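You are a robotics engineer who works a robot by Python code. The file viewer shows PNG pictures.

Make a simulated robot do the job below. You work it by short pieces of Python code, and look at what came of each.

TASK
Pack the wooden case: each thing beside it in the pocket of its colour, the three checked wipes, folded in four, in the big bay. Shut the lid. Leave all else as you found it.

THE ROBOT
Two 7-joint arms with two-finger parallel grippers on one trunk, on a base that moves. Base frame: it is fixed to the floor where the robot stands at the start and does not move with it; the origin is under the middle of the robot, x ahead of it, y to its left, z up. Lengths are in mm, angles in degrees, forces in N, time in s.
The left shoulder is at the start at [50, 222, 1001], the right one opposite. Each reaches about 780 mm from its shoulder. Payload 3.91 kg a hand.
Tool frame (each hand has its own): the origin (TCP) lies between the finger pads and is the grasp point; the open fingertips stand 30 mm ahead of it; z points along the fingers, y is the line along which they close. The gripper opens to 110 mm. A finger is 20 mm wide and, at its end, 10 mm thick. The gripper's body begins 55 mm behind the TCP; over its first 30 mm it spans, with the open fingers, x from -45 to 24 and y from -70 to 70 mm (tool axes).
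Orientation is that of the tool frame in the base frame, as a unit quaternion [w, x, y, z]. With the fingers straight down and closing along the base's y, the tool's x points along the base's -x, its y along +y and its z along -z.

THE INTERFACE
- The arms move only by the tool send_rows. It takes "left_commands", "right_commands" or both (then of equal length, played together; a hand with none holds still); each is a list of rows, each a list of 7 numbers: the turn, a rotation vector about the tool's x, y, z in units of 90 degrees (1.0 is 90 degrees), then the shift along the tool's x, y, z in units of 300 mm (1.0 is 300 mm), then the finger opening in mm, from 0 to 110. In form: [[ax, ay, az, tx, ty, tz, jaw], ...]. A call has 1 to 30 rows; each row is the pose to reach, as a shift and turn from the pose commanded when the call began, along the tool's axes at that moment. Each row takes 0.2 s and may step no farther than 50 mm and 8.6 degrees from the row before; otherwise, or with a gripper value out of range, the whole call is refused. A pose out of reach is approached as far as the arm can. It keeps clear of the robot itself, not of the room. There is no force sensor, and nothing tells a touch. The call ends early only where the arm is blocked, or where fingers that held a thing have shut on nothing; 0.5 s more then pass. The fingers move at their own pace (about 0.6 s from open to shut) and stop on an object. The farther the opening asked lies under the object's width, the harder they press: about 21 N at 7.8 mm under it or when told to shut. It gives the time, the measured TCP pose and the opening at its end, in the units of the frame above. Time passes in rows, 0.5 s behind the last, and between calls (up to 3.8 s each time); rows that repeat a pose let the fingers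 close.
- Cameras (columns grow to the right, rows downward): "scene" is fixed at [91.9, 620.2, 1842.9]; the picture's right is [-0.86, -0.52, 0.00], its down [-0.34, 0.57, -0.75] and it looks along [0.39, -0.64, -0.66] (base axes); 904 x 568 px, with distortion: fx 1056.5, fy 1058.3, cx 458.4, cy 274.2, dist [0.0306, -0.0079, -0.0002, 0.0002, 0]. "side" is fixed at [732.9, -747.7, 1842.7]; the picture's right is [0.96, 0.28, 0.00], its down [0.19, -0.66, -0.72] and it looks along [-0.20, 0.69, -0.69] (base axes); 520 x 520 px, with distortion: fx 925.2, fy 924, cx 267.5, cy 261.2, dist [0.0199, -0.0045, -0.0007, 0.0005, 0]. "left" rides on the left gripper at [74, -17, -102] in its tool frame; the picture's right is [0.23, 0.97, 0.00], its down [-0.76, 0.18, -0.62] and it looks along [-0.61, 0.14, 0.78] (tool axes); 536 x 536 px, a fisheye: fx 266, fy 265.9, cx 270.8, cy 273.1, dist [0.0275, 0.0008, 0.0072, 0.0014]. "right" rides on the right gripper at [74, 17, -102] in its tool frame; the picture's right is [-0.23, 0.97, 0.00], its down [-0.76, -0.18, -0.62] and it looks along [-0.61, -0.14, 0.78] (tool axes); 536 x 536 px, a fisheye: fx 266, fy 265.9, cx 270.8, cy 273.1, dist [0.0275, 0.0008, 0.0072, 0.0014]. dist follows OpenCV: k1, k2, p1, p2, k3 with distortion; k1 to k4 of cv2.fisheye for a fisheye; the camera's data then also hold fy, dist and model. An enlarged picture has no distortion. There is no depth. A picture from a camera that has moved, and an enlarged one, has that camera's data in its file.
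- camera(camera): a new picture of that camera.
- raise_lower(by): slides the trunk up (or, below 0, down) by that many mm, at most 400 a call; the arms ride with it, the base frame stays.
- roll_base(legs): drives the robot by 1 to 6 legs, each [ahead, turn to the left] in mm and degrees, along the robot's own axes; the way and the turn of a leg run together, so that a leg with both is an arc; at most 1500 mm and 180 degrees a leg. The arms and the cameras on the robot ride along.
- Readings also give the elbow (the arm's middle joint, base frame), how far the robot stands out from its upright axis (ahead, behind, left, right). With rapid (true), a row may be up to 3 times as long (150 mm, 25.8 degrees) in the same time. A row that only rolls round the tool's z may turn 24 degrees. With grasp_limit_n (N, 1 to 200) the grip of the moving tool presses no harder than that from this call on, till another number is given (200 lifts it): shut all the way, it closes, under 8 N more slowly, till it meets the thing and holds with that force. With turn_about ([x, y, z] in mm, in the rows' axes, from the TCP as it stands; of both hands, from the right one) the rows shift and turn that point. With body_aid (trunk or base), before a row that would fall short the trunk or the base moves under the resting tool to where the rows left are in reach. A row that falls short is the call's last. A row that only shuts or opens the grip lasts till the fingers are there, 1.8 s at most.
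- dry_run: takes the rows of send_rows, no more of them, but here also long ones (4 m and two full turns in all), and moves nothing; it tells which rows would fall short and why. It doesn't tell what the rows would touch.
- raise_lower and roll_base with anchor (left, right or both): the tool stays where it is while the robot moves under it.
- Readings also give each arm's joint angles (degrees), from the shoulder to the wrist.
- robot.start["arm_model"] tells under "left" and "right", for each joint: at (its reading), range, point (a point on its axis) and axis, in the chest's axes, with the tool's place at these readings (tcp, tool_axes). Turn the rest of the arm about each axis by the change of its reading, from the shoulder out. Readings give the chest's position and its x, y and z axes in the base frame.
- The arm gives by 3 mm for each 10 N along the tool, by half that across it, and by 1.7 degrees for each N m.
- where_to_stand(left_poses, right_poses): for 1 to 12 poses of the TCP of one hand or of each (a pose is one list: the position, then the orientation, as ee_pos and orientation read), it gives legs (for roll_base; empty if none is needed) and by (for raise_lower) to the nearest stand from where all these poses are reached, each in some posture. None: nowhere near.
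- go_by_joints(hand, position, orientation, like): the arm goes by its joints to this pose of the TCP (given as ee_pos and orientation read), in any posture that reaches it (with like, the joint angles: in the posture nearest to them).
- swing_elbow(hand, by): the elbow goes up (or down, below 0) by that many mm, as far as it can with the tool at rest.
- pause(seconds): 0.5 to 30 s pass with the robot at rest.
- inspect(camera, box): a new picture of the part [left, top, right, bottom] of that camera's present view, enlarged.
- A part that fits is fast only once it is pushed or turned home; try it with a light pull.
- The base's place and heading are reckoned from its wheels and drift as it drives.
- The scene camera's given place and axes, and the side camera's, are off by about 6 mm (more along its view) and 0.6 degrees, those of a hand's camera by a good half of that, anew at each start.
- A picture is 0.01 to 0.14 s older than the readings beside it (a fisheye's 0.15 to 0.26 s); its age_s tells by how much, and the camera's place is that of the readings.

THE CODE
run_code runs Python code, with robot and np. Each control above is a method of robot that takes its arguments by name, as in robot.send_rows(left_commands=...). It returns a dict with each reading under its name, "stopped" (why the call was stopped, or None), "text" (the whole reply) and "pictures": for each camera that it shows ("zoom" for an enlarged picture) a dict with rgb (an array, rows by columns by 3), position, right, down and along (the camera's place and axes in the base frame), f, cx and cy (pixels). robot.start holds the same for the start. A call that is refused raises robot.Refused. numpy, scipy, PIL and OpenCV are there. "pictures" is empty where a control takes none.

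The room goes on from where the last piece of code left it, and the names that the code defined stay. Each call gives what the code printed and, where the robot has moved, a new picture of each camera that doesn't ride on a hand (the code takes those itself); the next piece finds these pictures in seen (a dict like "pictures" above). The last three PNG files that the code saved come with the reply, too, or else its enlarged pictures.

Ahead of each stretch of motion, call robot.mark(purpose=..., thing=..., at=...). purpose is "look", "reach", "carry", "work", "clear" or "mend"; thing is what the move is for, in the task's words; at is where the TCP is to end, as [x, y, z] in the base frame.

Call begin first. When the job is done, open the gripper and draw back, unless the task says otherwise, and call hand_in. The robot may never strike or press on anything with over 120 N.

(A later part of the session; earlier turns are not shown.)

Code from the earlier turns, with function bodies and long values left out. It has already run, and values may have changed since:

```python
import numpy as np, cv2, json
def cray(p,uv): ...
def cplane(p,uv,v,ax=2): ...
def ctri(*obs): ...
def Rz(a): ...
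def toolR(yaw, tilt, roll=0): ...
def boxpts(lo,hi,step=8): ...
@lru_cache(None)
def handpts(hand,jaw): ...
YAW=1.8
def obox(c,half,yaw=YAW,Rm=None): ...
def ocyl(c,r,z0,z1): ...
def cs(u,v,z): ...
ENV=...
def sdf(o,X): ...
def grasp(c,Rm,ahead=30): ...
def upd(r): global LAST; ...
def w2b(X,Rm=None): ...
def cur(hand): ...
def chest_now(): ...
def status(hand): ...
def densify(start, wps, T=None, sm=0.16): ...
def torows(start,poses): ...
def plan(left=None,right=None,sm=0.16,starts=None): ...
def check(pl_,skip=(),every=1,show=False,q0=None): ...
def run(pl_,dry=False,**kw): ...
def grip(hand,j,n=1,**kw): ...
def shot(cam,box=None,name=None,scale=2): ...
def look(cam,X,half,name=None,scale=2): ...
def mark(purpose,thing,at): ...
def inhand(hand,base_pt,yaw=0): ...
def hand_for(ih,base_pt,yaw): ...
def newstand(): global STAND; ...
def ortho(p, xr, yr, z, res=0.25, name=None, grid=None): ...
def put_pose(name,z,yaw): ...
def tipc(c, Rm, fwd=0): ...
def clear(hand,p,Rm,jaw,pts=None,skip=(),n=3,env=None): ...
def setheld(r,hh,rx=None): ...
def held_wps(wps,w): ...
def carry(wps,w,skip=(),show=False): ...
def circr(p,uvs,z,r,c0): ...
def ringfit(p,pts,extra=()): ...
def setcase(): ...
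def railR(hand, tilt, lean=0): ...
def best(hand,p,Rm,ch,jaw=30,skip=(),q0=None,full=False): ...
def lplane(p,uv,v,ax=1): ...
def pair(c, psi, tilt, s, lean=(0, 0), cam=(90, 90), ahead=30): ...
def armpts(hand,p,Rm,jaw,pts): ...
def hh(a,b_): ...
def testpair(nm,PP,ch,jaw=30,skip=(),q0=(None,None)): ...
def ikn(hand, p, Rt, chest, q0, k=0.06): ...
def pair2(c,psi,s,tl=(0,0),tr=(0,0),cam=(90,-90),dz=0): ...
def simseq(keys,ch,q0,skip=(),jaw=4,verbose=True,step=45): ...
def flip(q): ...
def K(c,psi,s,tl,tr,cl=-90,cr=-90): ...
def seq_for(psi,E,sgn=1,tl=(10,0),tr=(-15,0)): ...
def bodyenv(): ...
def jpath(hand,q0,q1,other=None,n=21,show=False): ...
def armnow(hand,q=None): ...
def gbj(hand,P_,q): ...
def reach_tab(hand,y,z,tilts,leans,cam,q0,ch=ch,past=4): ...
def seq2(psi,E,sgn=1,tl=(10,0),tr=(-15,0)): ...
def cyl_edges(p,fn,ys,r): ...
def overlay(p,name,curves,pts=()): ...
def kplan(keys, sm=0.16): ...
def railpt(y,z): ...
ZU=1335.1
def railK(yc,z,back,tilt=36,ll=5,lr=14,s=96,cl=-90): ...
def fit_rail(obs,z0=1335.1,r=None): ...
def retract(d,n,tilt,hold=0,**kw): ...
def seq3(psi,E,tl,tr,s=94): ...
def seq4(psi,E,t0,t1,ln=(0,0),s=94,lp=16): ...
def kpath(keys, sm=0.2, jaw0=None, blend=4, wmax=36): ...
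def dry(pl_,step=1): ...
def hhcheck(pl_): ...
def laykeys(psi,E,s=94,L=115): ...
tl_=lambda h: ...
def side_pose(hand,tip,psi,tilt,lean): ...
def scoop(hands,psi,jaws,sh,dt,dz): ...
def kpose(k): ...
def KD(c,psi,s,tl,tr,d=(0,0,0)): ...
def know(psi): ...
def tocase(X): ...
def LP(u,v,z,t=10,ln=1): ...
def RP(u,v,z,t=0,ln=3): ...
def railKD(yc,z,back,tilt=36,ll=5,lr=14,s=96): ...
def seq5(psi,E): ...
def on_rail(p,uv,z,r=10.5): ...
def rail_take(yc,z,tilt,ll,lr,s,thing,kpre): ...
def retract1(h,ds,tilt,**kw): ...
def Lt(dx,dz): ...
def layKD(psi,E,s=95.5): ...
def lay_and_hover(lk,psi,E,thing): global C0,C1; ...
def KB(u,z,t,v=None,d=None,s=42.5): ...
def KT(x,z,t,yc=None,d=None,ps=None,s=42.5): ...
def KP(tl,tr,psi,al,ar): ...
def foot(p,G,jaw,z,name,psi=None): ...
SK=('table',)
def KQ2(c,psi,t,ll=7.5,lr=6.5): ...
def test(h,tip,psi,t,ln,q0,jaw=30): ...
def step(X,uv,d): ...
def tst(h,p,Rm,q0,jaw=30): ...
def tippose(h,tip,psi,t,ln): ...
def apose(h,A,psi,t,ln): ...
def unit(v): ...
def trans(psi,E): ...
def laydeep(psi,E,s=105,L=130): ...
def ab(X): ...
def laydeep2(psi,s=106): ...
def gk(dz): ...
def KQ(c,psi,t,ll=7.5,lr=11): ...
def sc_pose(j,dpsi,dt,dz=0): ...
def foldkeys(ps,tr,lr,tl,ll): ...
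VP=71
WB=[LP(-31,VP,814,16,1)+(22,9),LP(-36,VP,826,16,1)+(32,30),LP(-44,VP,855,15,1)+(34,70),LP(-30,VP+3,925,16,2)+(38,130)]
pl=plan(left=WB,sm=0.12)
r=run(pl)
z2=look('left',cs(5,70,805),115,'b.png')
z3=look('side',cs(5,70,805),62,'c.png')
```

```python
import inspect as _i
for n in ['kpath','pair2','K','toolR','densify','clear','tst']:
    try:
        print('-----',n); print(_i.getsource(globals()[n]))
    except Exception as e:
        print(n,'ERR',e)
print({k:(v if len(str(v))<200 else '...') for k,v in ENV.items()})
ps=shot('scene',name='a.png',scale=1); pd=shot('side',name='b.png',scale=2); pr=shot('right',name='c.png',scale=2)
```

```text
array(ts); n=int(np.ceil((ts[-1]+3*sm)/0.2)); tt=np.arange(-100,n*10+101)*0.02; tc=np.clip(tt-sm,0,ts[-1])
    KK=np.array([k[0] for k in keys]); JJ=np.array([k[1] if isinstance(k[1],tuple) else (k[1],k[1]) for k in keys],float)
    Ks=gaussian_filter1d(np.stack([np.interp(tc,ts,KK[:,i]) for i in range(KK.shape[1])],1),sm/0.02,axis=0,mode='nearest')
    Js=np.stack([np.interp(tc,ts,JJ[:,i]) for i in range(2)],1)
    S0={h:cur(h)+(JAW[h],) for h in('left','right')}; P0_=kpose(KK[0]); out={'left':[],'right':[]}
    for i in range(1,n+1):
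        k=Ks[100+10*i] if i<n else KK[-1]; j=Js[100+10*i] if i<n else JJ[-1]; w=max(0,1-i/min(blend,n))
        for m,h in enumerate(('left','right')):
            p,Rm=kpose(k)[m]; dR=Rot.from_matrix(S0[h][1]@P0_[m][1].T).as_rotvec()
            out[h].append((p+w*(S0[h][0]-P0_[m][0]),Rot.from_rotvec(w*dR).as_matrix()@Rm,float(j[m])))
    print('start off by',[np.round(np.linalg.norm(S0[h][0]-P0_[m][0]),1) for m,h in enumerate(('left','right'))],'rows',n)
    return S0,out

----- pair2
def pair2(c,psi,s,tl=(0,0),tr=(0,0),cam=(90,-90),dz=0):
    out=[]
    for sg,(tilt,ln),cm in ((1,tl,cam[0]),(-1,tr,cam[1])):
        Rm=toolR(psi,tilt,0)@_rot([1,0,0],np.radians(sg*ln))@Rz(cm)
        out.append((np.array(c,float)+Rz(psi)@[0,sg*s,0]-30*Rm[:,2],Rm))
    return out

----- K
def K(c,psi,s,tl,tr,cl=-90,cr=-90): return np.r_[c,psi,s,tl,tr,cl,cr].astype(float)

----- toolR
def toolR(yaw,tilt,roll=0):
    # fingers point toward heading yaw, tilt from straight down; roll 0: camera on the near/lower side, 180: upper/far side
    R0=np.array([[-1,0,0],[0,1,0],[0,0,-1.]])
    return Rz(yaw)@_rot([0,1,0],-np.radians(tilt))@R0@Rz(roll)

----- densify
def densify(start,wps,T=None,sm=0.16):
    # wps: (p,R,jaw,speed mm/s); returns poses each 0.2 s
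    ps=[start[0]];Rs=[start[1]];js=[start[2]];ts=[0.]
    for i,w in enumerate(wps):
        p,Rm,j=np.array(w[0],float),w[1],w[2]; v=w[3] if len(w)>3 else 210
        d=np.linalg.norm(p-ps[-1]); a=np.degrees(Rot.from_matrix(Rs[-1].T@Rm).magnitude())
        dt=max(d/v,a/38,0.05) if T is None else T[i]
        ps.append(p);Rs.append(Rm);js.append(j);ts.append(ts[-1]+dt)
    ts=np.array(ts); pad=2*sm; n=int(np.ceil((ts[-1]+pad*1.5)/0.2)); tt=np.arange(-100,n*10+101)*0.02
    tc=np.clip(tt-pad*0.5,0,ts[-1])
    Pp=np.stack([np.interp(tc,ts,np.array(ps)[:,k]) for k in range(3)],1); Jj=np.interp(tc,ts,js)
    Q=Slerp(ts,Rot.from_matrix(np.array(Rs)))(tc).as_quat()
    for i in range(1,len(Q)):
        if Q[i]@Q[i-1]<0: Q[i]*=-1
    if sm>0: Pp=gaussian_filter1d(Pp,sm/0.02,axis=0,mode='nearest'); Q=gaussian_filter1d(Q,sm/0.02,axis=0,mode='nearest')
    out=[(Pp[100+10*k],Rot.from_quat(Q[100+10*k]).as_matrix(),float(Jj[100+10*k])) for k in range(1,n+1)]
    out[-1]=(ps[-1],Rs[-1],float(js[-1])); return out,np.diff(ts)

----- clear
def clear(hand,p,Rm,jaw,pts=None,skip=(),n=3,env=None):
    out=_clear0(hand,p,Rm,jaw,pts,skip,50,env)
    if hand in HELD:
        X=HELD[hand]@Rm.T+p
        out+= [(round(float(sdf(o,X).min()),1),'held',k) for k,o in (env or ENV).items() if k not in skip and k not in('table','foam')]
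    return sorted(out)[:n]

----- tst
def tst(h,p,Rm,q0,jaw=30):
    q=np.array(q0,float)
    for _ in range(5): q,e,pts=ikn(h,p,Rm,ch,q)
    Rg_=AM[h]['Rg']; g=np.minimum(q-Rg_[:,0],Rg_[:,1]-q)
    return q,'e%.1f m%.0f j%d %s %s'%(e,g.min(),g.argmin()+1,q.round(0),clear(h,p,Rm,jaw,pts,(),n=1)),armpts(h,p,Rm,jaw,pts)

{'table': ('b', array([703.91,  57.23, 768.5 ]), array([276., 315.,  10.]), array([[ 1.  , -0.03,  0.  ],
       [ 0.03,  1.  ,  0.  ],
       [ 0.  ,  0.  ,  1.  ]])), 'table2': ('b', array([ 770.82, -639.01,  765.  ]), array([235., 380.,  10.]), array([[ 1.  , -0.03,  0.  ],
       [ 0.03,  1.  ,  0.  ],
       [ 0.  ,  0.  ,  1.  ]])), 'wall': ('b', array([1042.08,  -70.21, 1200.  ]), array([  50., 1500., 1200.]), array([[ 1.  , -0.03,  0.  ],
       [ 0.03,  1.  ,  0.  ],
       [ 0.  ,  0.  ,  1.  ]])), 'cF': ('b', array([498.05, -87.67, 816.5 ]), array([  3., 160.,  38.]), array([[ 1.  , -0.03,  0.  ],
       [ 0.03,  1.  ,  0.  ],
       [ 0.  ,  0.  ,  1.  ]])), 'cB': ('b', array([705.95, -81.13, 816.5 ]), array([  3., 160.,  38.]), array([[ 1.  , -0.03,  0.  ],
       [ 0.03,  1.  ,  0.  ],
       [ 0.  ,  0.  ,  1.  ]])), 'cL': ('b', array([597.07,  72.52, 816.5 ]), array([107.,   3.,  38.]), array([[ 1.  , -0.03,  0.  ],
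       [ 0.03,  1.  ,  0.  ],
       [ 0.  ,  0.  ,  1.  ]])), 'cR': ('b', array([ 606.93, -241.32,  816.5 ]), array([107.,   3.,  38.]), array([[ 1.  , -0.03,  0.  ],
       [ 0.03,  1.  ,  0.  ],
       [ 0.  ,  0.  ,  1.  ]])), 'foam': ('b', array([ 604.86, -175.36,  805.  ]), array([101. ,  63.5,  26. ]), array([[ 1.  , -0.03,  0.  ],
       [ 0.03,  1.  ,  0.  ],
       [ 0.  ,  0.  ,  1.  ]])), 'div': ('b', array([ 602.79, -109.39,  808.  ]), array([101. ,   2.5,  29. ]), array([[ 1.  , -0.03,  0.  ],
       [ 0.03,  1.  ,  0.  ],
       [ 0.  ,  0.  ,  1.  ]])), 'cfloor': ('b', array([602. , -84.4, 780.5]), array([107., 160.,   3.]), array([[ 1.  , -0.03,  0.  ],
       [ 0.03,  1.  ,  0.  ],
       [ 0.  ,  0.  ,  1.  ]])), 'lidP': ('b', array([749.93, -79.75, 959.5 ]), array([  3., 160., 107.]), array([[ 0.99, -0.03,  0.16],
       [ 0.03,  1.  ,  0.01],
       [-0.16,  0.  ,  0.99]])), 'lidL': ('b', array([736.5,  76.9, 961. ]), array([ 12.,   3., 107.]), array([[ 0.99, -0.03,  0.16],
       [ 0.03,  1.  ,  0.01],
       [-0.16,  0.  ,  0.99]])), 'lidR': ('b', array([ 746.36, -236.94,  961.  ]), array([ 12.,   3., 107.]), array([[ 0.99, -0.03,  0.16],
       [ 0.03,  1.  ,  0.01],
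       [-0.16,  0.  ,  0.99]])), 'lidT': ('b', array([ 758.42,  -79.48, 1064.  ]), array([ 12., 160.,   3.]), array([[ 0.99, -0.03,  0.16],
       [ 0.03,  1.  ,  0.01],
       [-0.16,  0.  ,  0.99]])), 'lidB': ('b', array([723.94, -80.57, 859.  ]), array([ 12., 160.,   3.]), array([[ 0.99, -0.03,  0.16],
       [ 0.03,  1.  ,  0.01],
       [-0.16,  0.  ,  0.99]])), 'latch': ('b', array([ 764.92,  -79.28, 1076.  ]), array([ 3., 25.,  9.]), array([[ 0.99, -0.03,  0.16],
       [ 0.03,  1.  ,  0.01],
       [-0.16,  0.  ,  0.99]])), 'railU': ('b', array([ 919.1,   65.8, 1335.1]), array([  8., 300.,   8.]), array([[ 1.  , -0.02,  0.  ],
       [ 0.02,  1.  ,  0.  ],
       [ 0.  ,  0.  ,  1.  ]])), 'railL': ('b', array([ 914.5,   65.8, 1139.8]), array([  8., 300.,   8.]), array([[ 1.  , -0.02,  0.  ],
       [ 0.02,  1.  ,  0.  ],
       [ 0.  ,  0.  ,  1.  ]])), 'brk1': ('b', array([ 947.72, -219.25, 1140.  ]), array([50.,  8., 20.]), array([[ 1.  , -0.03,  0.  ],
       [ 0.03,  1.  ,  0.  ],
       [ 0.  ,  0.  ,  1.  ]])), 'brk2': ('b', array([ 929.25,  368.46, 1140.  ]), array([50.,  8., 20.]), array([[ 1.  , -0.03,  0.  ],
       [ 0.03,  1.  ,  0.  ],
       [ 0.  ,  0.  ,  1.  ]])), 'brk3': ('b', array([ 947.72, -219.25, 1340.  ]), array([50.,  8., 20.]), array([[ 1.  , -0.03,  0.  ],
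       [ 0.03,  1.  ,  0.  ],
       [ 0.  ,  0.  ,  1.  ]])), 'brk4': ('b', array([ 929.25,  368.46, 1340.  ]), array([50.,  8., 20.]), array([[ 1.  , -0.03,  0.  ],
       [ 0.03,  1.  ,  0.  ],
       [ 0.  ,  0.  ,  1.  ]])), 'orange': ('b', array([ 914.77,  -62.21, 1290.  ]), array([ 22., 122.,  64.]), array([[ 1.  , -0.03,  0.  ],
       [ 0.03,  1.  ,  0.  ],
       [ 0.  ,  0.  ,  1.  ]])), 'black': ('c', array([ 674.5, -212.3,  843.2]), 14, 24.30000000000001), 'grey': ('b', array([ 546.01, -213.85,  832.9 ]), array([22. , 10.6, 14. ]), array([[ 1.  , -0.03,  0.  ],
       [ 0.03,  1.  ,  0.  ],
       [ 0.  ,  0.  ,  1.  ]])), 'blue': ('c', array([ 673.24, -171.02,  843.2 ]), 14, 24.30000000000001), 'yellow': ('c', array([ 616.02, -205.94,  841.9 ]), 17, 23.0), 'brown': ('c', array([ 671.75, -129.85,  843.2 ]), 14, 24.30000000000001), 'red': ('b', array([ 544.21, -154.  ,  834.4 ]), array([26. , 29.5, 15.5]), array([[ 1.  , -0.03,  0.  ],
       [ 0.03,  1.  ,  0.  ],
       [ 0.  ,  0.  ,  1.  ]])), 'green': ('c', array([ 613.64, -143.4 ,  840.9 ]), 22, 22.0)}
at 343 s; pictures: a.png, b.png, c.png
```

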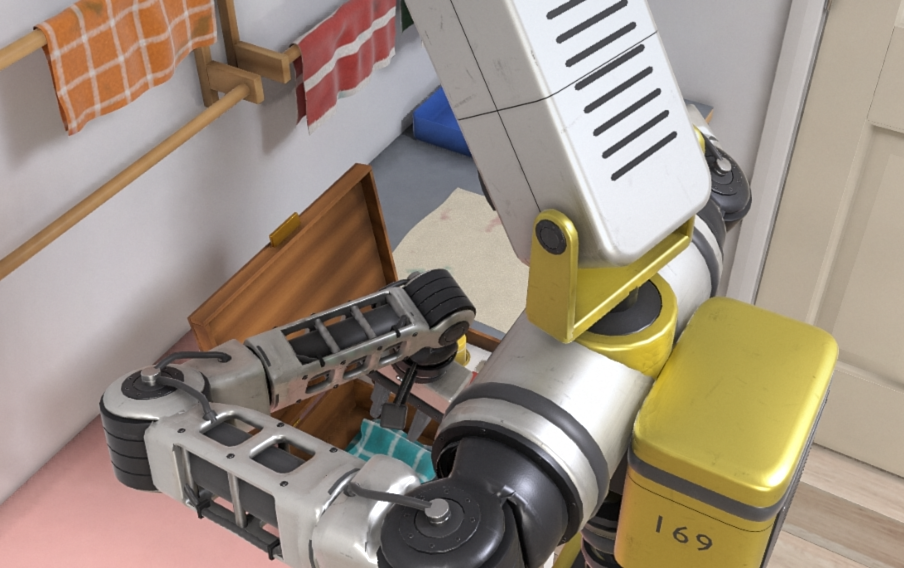

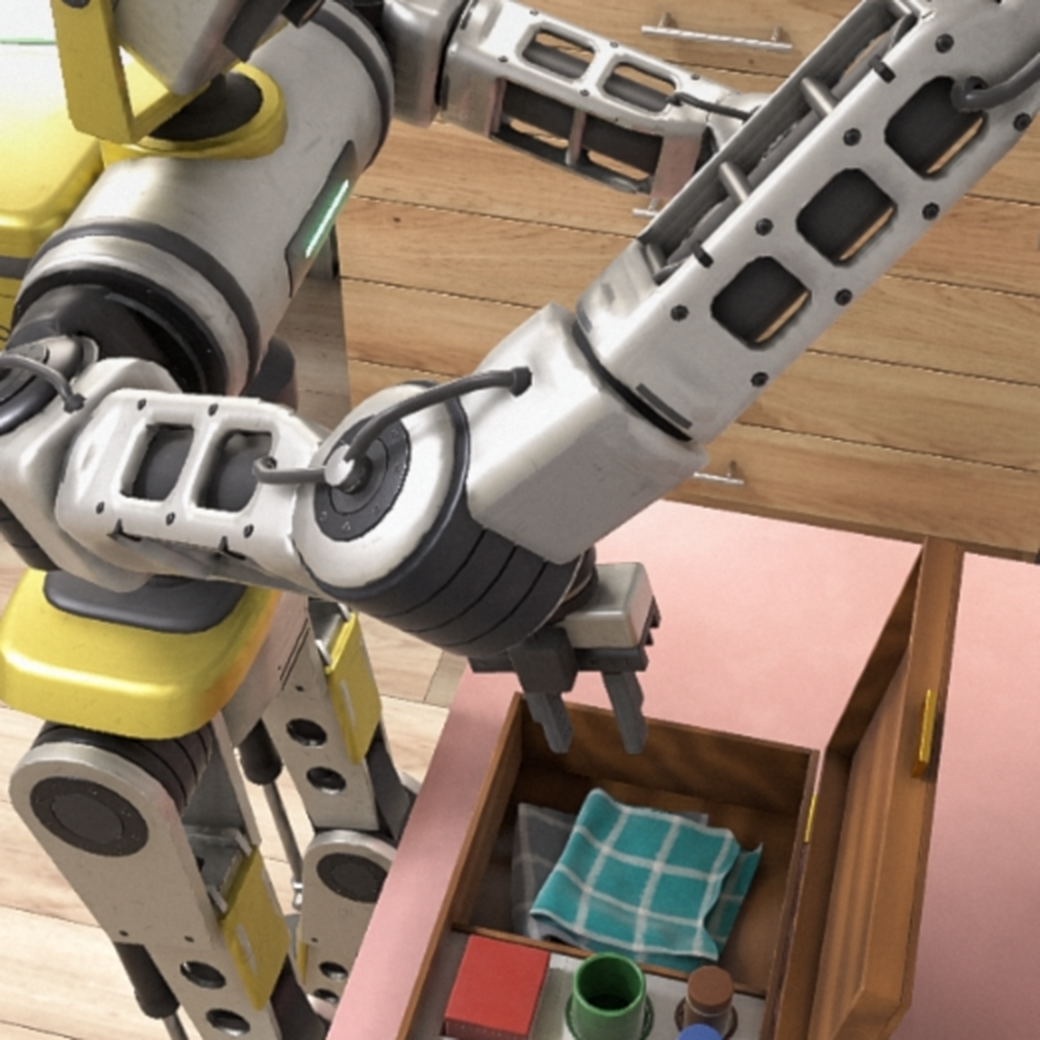

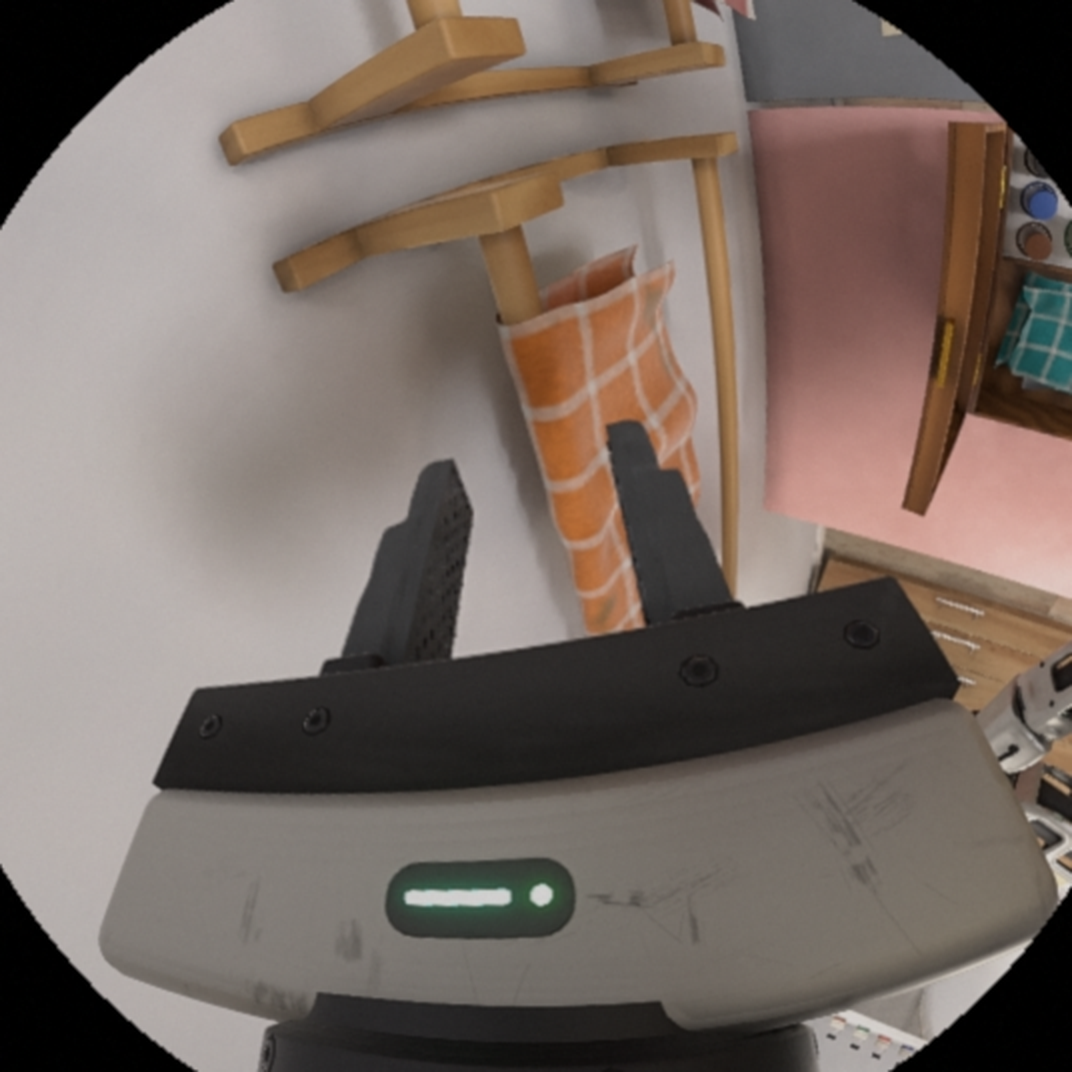

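```python
p1=shot('scene',[10,0,240,145],'a.png',scale=1)
p2=shot('right',[220,95,380,255],'b.png',scale=2)
print(p1['rgb'].shape,p2['rgb'].shape)
```

```text
(571, 904, 3) (536, 536, 3)
at 343 s; pictures: a.png, b.png
```

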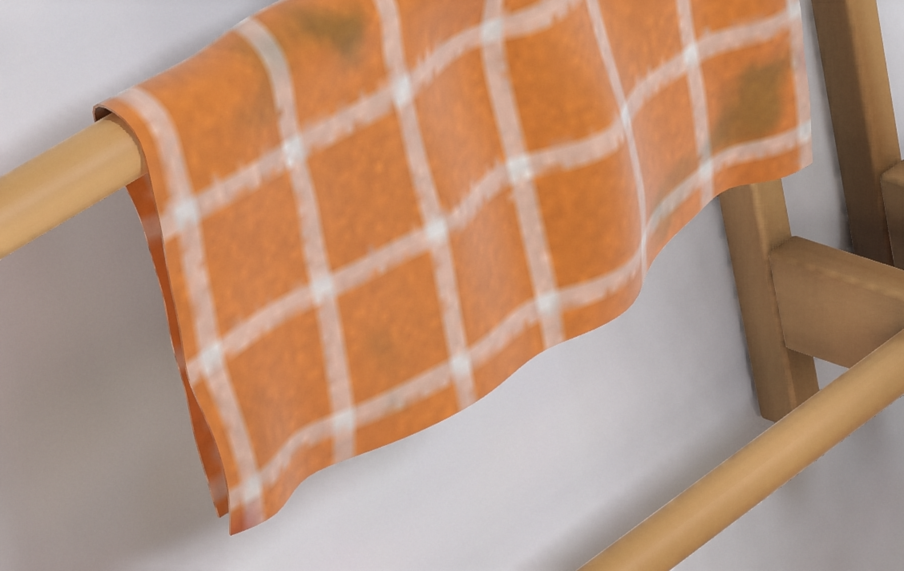

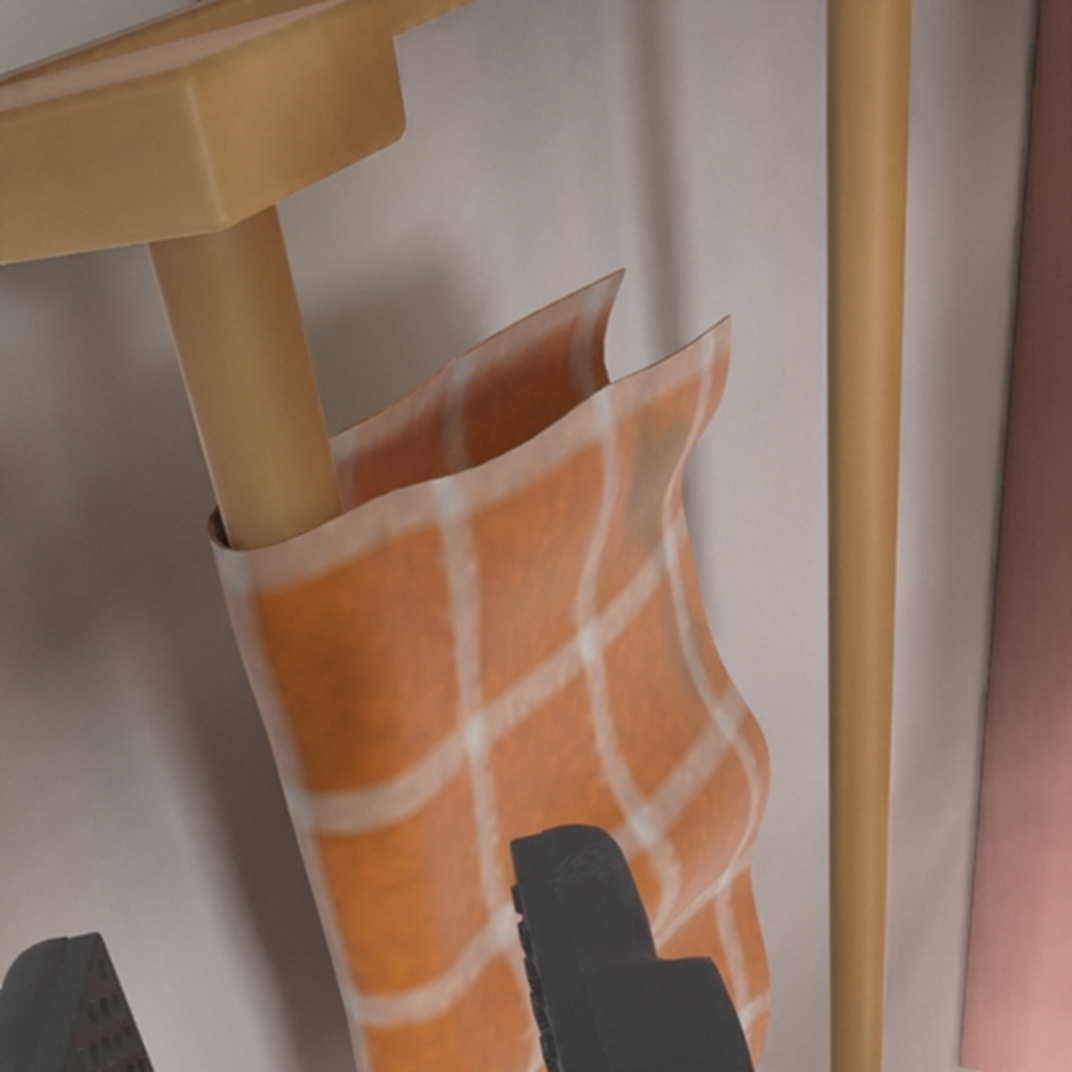

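```python
ob=[(p2,(149,247)),(p2,(220,515)),(p2,(278,210)),(p2,(339,500))]
print(fit_rail(ob,ZU,8.1))
print('right end',on_rail(p2,(240,551),ZU),on_rail(p2,(232,572),ZU), on_rail(p2,(305,815),ZU))
print('left end (scene)',on_rail(p1,(120,115),ZU),on_rail(p1,(135,97),ZU))
for nm,uv in (('front corner R',(729,317)),('back corner R',(624,269))):
    o,d=cray(p2,uv)
    for x in (905,915,925,935,945): print(nm,(o+d*(x-o[0])/d[0]).round(0),end='; ')
    print()
print(ctri((p2,(729,317)),(p1,(812,165))))
kA=railKD(-63,ZU,70,38,15,4,96)
WL=[side_pose('left',(590,0,1010),YAW,18,4)+(40,200),side_pose('left',(655,25,1200),YAW,26,10)+(42,225),side_pose('left',(760,35,1360),YAW,34,14)+(42,225),kpose(kA)[0]+(42,170)]
WR=[cur('right')+(42,200)]*3+[kpose(kA)[1]+(42,100)]
pl=plan(left=WL,right=WR,sm=0.2); hhcheck(pl)
```

```text
(array([ 0.34, -0.13,  8.  ]), array([-0.27,  0.25,  0.25, -0.27]))
right end (array([ 924.6, -177.6, 1345.6]), 'deg from top toward robot', 1, np.float64(10.5)) (array([ 927.4, -174.5, 1345.3]), 'deg from top toward robot', -14, np.float64(10.5)) (array([ 925.4, -137.4, 1345.5]), 'deg from top toward robot', -8, np.float64(10.5))
left end (scene) (array([ 464.5,  359.5, 1620.8]), 'deg from top toward robot', 57, np.float64(531.1)) (array([ 463.9,  357.4, 1622.1]), 'deg from top toward robot', 57, np.float64(532.4))
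front corner R [ 905. -172. 1240.]; front corner R [ 915. -166. 1219.]; front corner R [ 925. -160. 1198.]; front corner R [ 935. -154. 1177.]; front corner R [ 945. -148. 1156.]; 
back corner R [ 905. -189. 1273.]; back corner R [ 915. -184. 1255.]; back corner R [ 925. -179. 1237.]; back corner R [ 935. -175. 1219.]; back corner R [ 945. -170. 1201.]; 
(array([ 910. , -168.9, 1229.4]), [0.1, 0.1])
hand-hand (np.float64(134.0), 15) margins {'left': (np.float64(16.0), 'j2', 16), 'right': (np.float64(16.0), 'j6', 0)} clear {'left': (35.0, 'fing', 'orange', 17), 'right': (38.2, 'fing', 'orange', 16)} end q {'left': array([122.,  -7., -74.,  31.,  86., -84., -54.]), 'right': array([121.,  32., -76.,  58.,  83., -94., -64.])}
at 343 s; pictures: none, as the robot has not moved
```

```python
mark('reach','orange checked wipe',kpose(railKD(-63,ZU,-5,38,15,4,96))[0][0]); r=run(pl)
pl_=shot('left',name='a.png',scale=2); pr=shot('right',name='b.png',scale=2)
```

```text
left err [ 1.6  0.4 -1. ] deg [0.1 0.1 0. ]
left p [ 860.5   39.7 1412.1] tip [ 878.4   32.4 1389.2] z [ 0.6  -0.24 -0.76] y [0.79 0.02 0.61] grip 41.9 q [120.0, -8.0, -66.5, 31.0, 77.3, -86.6, -54.2] elb [560.0, 237.0, 1393.0] chest [268.9, 61.4, 1240.0] t 347.0
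right err [0.3 0.1 0.5] deg [ 0.   0.3 -0.1]
right p [ 863.3 -162.4 1414.3] tip [ 881.5 -159.9 1390.6] z [ 0.61  0.08 -0.79] y [-0.79 -0.02 -0.61] grip 41.8 q [116.1, 29.9, -65.2, 57.8, 74.3, -98.7, -64.9] elb [569.9, -280.0, 1365.0] chest [268.9, 61.4, 1240.0] t 347.0
at 347 s; pictures: scene, side, a.png, b.png
```

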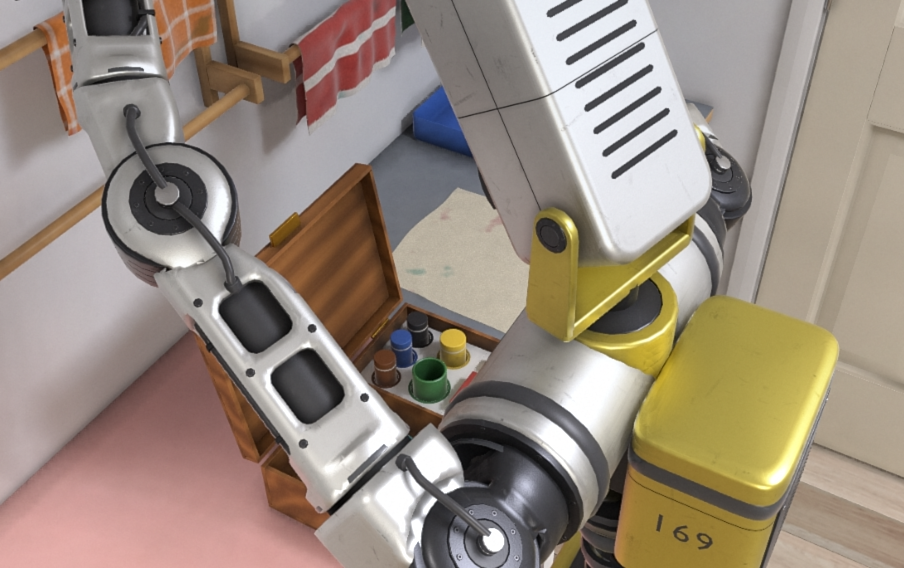

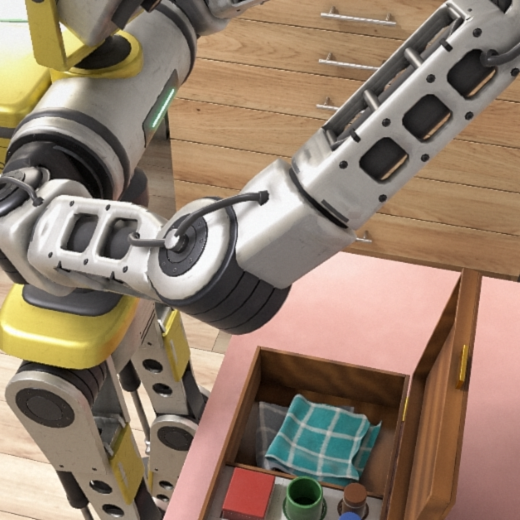

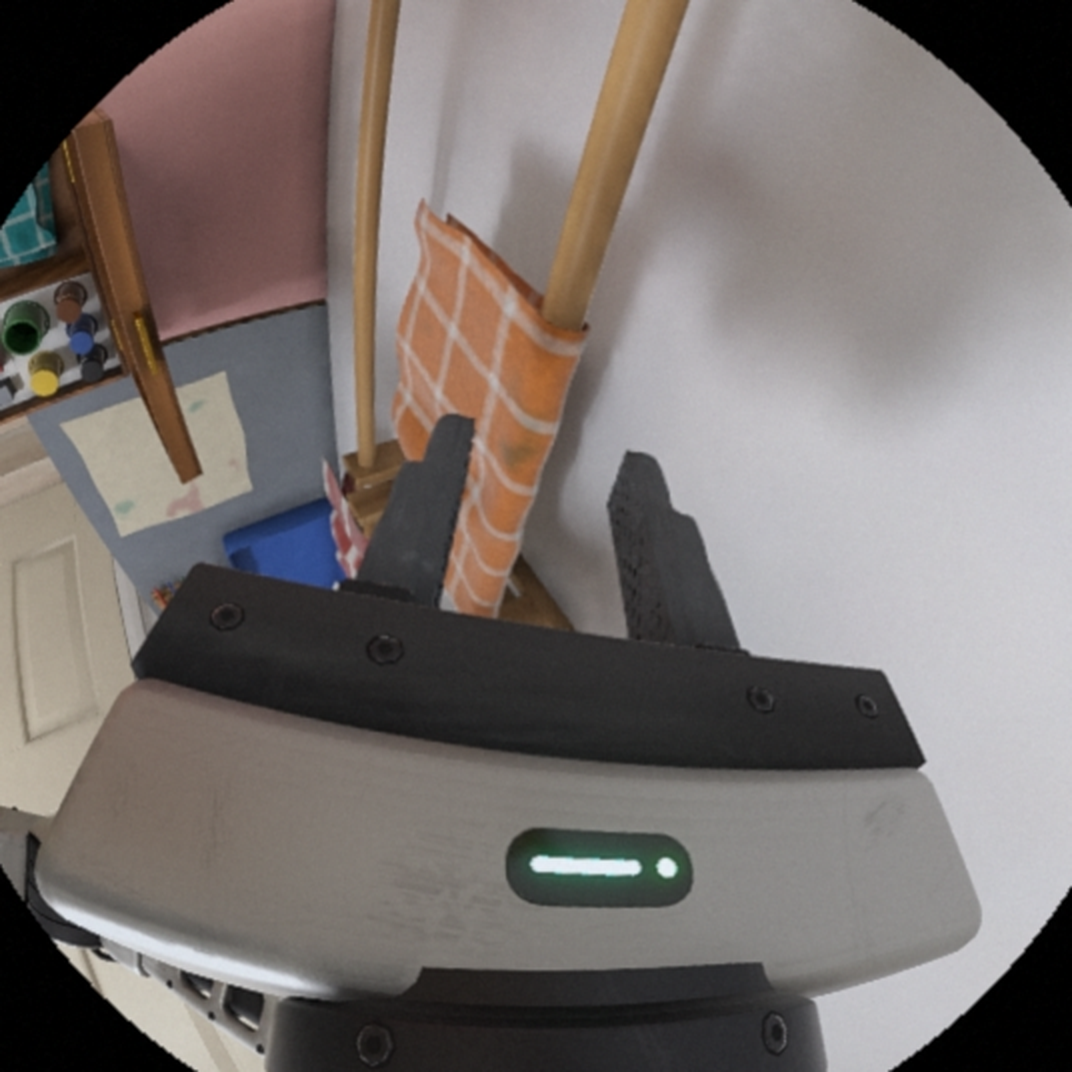

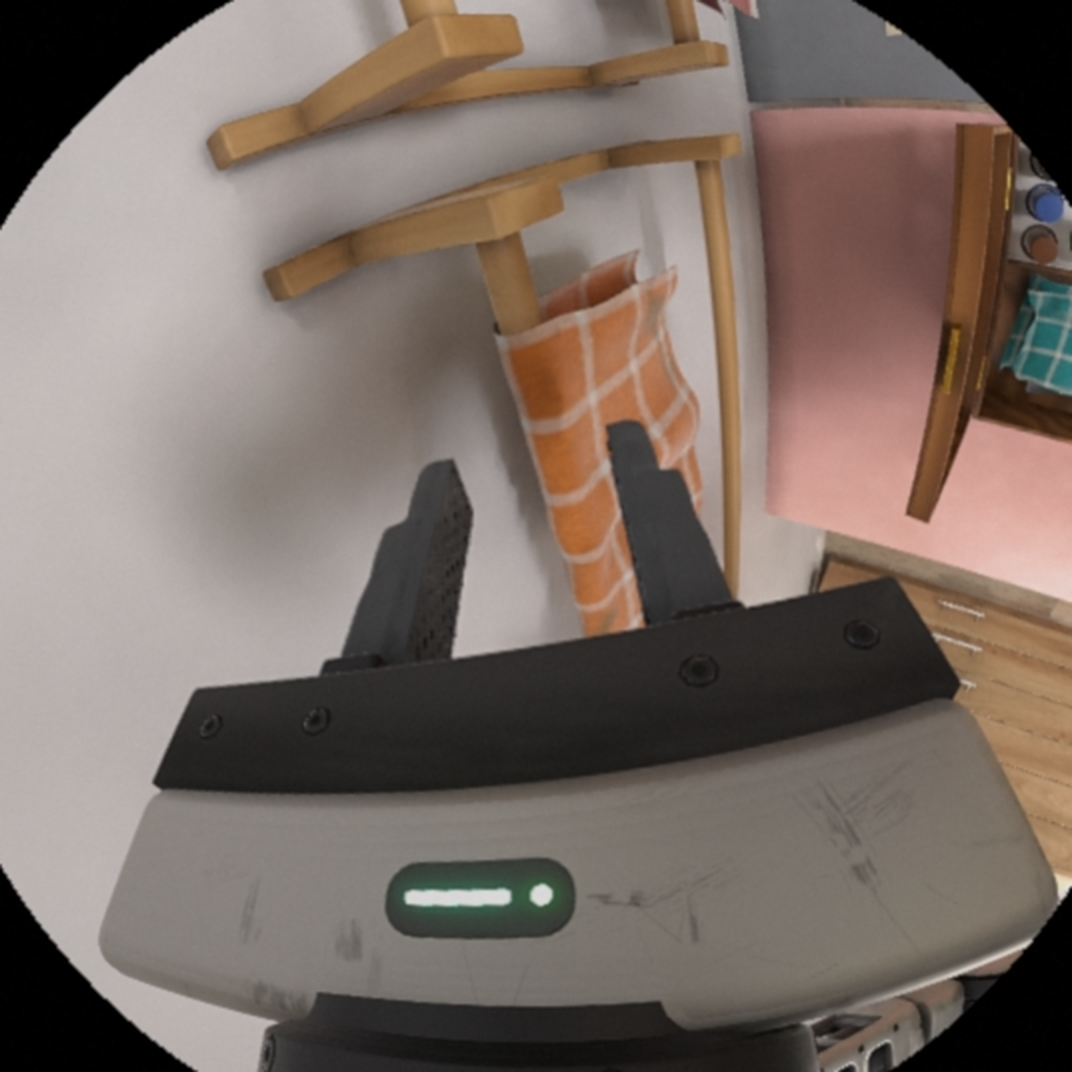

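```python
p3=shot('left',[185,85,325,225],'a.png',scale=2)
p4=shot('right',[220,105,360,245],'b.png',scale=2)
```

```text
at 347 s; pictures: a.png, b.png
```

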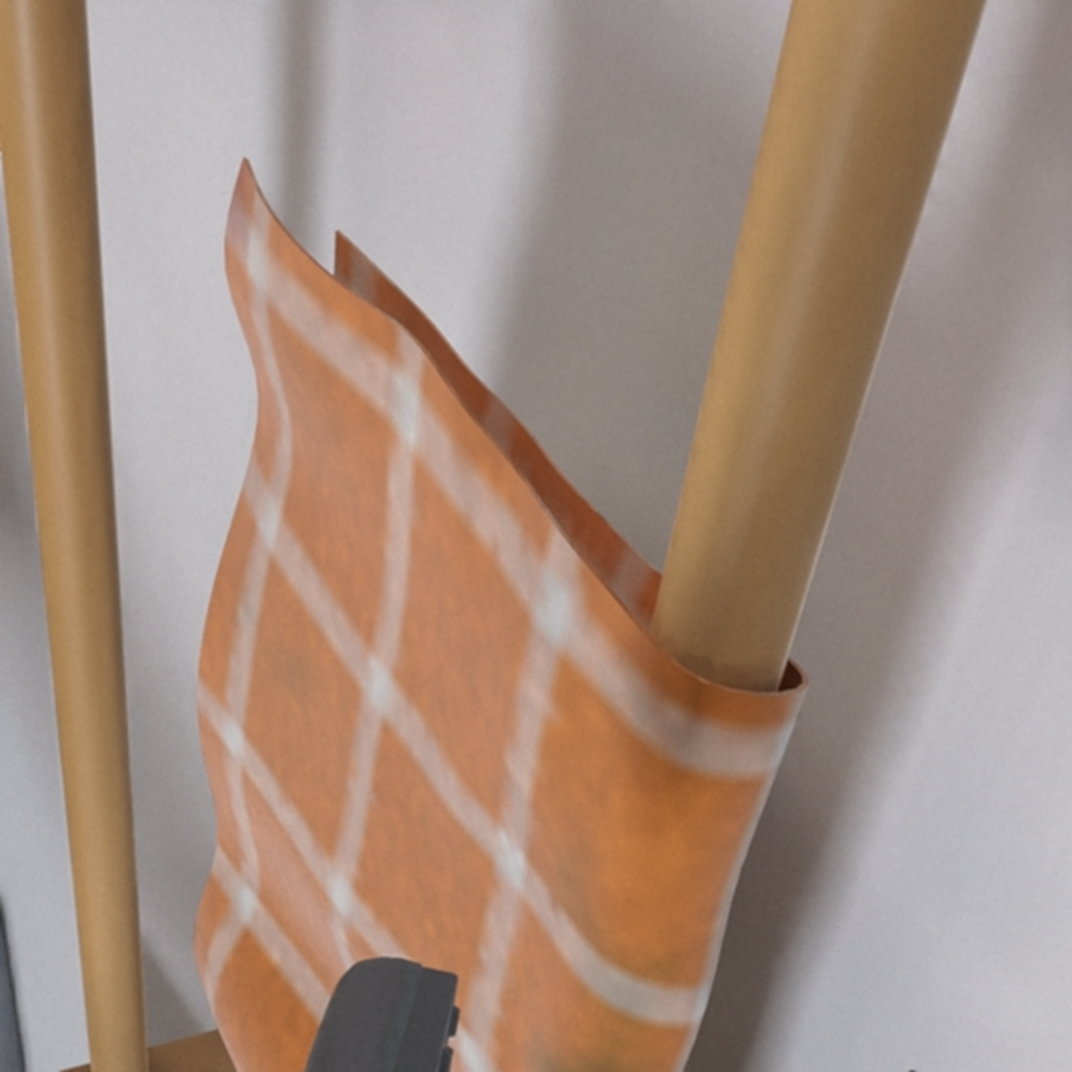

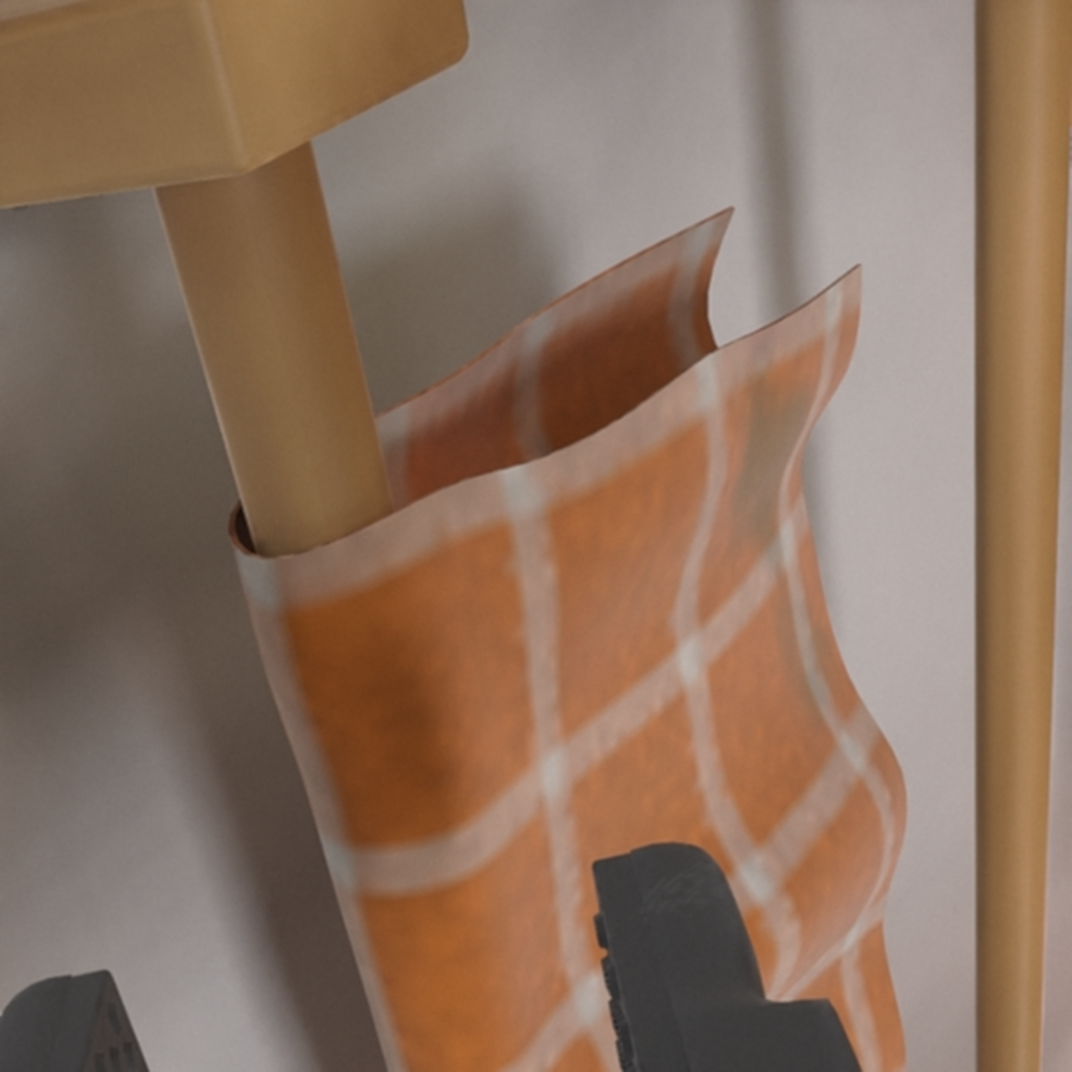

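```python
print('L fit',fit_rail([(p3,(790,10)),(p3,(656,615)),(p3,(980,10)),(p3,(790,655))],ZU,8.1))
print('R fit',fit_rail([(p4,(157,192)),(p4,(243,520)),(p4,(313,146)),(p4,(391,505))],ZU,8.1))
for uv in [(760,692),(803,690),(787,735),(700,995),(690,1003),(770,745),(540,600)]: print('L',uv,on_rail(p3,uv,ZU))
for uv in [(275,556),(258,585),(340,868),(283,610),(355,880)]: print('R',uv,on_rail(p4,uv,ZU))
def chain(p,P0,uvs,ds):
    out=[]; P=P0
    for uv,d_ in zip(uvs,ds):
        o,d=cray(p,uv); b=(P-o)@d; h2=d_**2-(np.sum((P-o)**2)-b*b); P=o+d*(b+np.sqrt(max(h2,0))); out.append(P.round(1))
    return out
def xl(p,uv,x):
    o,d=cray(p,uv); return (o+d*(x-o[0])/d[0]).round(1)
for uv in [(556,548),(406,333),(258,200),(245,158)]: print('Lfront',xl(p3,uv,908))
for uv in [(645,565),(493,400),(352,245),(338,231)]: print('Lback',xl(p3,uv,925),xl(p3,uv,930))
for uv in [(515,467),(706,358),(836,283),(860,264)]: print('Rfront',xl(p4,uv,913))
for uv in [(395,408),(535,320),(697,226),(733,207)]: print('Rback',xl(p4,uv,934))
print(ctri((p3,(245,158)),(p1,(230,534))),ctri((p3,(338,231)),(p1,(220,517))),ctri((p3,(554,612)),(p1,(184,213))),ctri((p3,(408,410)),(p1,(209,358))),ctri((p3,(258,255)),(p1,(250,493))))
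p5=shot('left',[265,150,305,190],'a.png',scale=2)
```

```text
L fit (array([1.4 , 0.32, 8.  ]), array([ 0.11, -0.12, -0.25,  0.24]))
R fit (array([-1.  ,  1.24,  8.  ]), array([-0.44,  0.41,  0.2 , -0.23]))
L (760, 692) (array([ 919.6,   44.5, 1345.6]), 'deg from top toward robot', 1, np.float64(10.5))
L (803, 690) (array([ 928. ,   42.6, 1344.1]), 'deg from top toward robot', -43, np.float64(12.2))
L (787, 735) (array([ 928.1,   36.5, 1343.9]), 'deg from top toward robot', -43, np.float64(12.0))
L (700, 995) (array([ 928.6,   -5.5, 1343.4]), 'deg from top toward robot', -43, np.float64(11.4))
L (690, 1003) (array([ 926.6,   -6. , 1343.8]), 'deg from top toward robot', -34, np.float64(10.5))
L (770, 745) (array([ 926. ,   35.3, 1343.6]), 'deg from top toward robot', -36, np.float64(10.5))
L (540, 600) (array([ 903.5,   44.2, 1323.1]), 'deg from top toward robot', 127, np.float64(20.1))
R (275, 556) (array([ 923.5, -177.7, 1345.5]), 'deg from top toward robot', 8, np.float64(10.5))
R (258, 585) (array([ 927.5, -174.1, 1345.2]), 'deg from top toward robot', -15, np.float64(10.5))
R (340, 868) (array([ 926.7, -137.5, 1345.2]), 'deg from top toward robot', -15, np.float64(10.5))
R (283, 610) (array([ 924.3, -171.6, 1345.6]), 'deg from top toward robot', 2, np.float64(10.5))
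R (355, 880) (array([ 924.3, -136.4, 1345.6]), 'deg from top toward robot', -2, np.float64(10.5))
Lfront [ 908.    47.3 1318.4]
Lfront [ 908.    53.8 1281.2]
Lfront [ 908.    52.3 1241.1]
Lfront [ 908.    55.5 1237. ]
Lback [ 925.    41.7 1314.6] [ 930.    38.1 1308.8]
Lback [ 925.    43.4 1276.7] [ 930.    39.8 1269.4]
Lback [ 925.    45.4 1236.5] [ 930.    41.8 1227.6]
Lback [ 925.    45.4 1232.2] [ 930.    41.9 1223.2]
Rfront [ 913.  -174.7 1313.9]
Rfront [ 913.  -170.6 1268.5]
Rfront [ 913.  -167.1 1230.2]
Rfront [ 913.  -167.1 1222.2]
Rback [ 934.  -179.  1307.8]
Rback [ 934.  -178.1 1275.7]
Rback [ 934.  -176.  1231.5]
Rback [ 934.  -175.2 1220.4]
(array([ 912.5,   53.7, 1229.2]), [1.1, 1.1]) (array([ 931.9,   41.9, 1220.8]), [1.1, 1.1]) (array([ 909.6,   41.2, 1318.8]), [1.5, 1.5]) (array([ 912.1,   44.5, 1277.8]), [1.5, 1.5]) (array([ 910.3,   45.7, 1238.2]), [1.2, 1.2])
at 347 s; pictures: a.png
```

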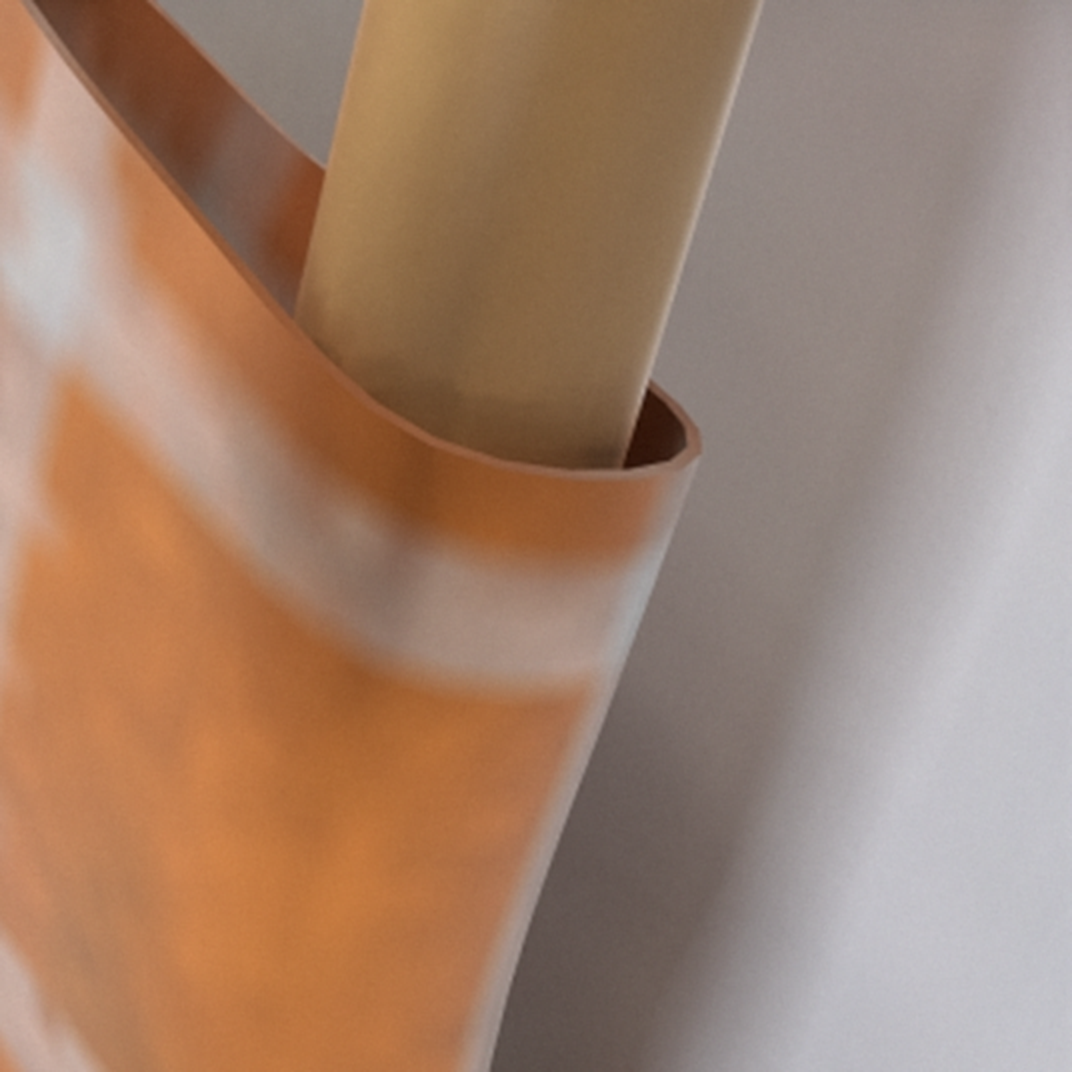

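```python
YC=-66.5; TI=38
zax=toolR(1.35,TI,0)[:,2]; nax=np.cross(zax,Rz(1.35)@[0,1,0]); nax*=-np.sign(nax[0]); print(zax,nax)
def RK(h,back,off):
    m=0 if h=='left' else 1; p,Rm=kpose(railKD(YC,ZU,back,TI,15,4,96))[m]
    return p+nax*(off+(-0.65 if m==0 else -0.1)),Rm
SH={'left':12,'right':10}
W={h:[RK(h,22,2)+(42,110),RK(h,-5-SH[h],5)+(40,70)] for h in SH}
pl=plan(left=W['left'],right=W['right'],sm=0.14)
for h in SH:
    o=pl[1][h]; o+=[RK(h,-5-SH[h],6.2)+(28.,)]*3
    o+=[RK(h,-5-SH[h]*(1-f),6.2)+(28.,) for f in (0.15,0.45,0.8,1)]
orange=ENV.pop('orange'); hhcheck(pl); dry(pl)
```

```text
[ 0.62  0.01 -0.79] [-0.79 -0.02 -0.62]
hand-hand (np.float64(134.0), 0) margins {'left': (np.float64(13.0), 'j2', 4), 'right': (np.float64(18.0), 'j6', 0)} clear {'left': (-1.9, 'fing', 'railU', 8), 'right': (-2.3, 'fing', 'railU', 8)} end q {'left': array([114.,  -9., -71.,  29.,  78., -79., -56.]), 'right': array([110.,  32., -71.,  58.,  75., -89., -65.])}
every row is in reach
at 347 s; pictures: scene, side
```

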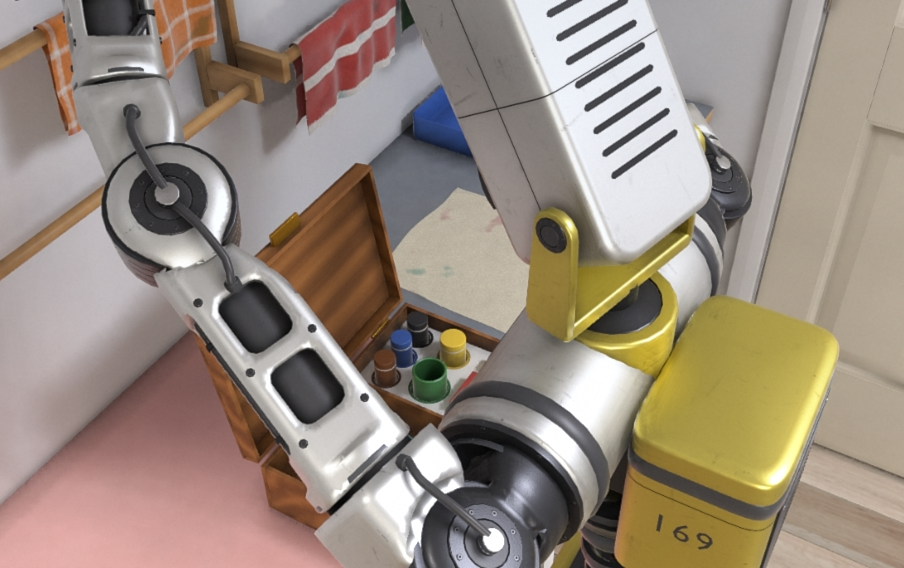

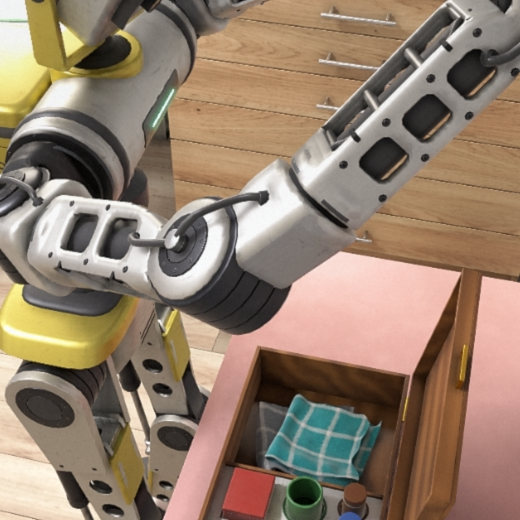

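```python
pl=plan(left=W['left'],right=W['right'],sm=0.14)
mark('reach','orange checked wipe',W['left'][-1][0]); r=run(pl)
p5=shot('left',[215,140,385,310],'a.png',scale=2); p6=shot('right',[170,140,340,310],'b.png',scale=2)
```

```text
left err [-0.6 -0.4  0. ] deg [0.1 0.1 0. ]
left p [ 908.4   36.6 1341.9] tip [ 926.4   29.3 1319. ] z [ 0.6  -0.24 -0.76] y [0.79 0.02 0.61] grip 41.9 q [112.2, -10.6, -67.7, 25.7, 73.8, -78.2, -58.1] elb [577.0, 224.0, 1356.0] chest [268.9, 61.4, 1240.0] t 348.8
right err [ 0.1 -0.3  0.1] deg [ 0.2 -0.2 -0. ]
right p [ 911.7 -165.2 1343.9] tip [ 930.1 -162.6 1320.4] z [ 0.61  0.09 -0.78] y [-0.79 -0.02 -0.62] grip 41.8 q [107.2, 30.4, -65.9, 57.5, 71.2, -89.4, -66.3] elb [586.0, -282.0, 1327.0] chest [268.9, 61.4, 1240.0] t 348.8
at 349 s; pictures: scene, side, a.png, b.png
```

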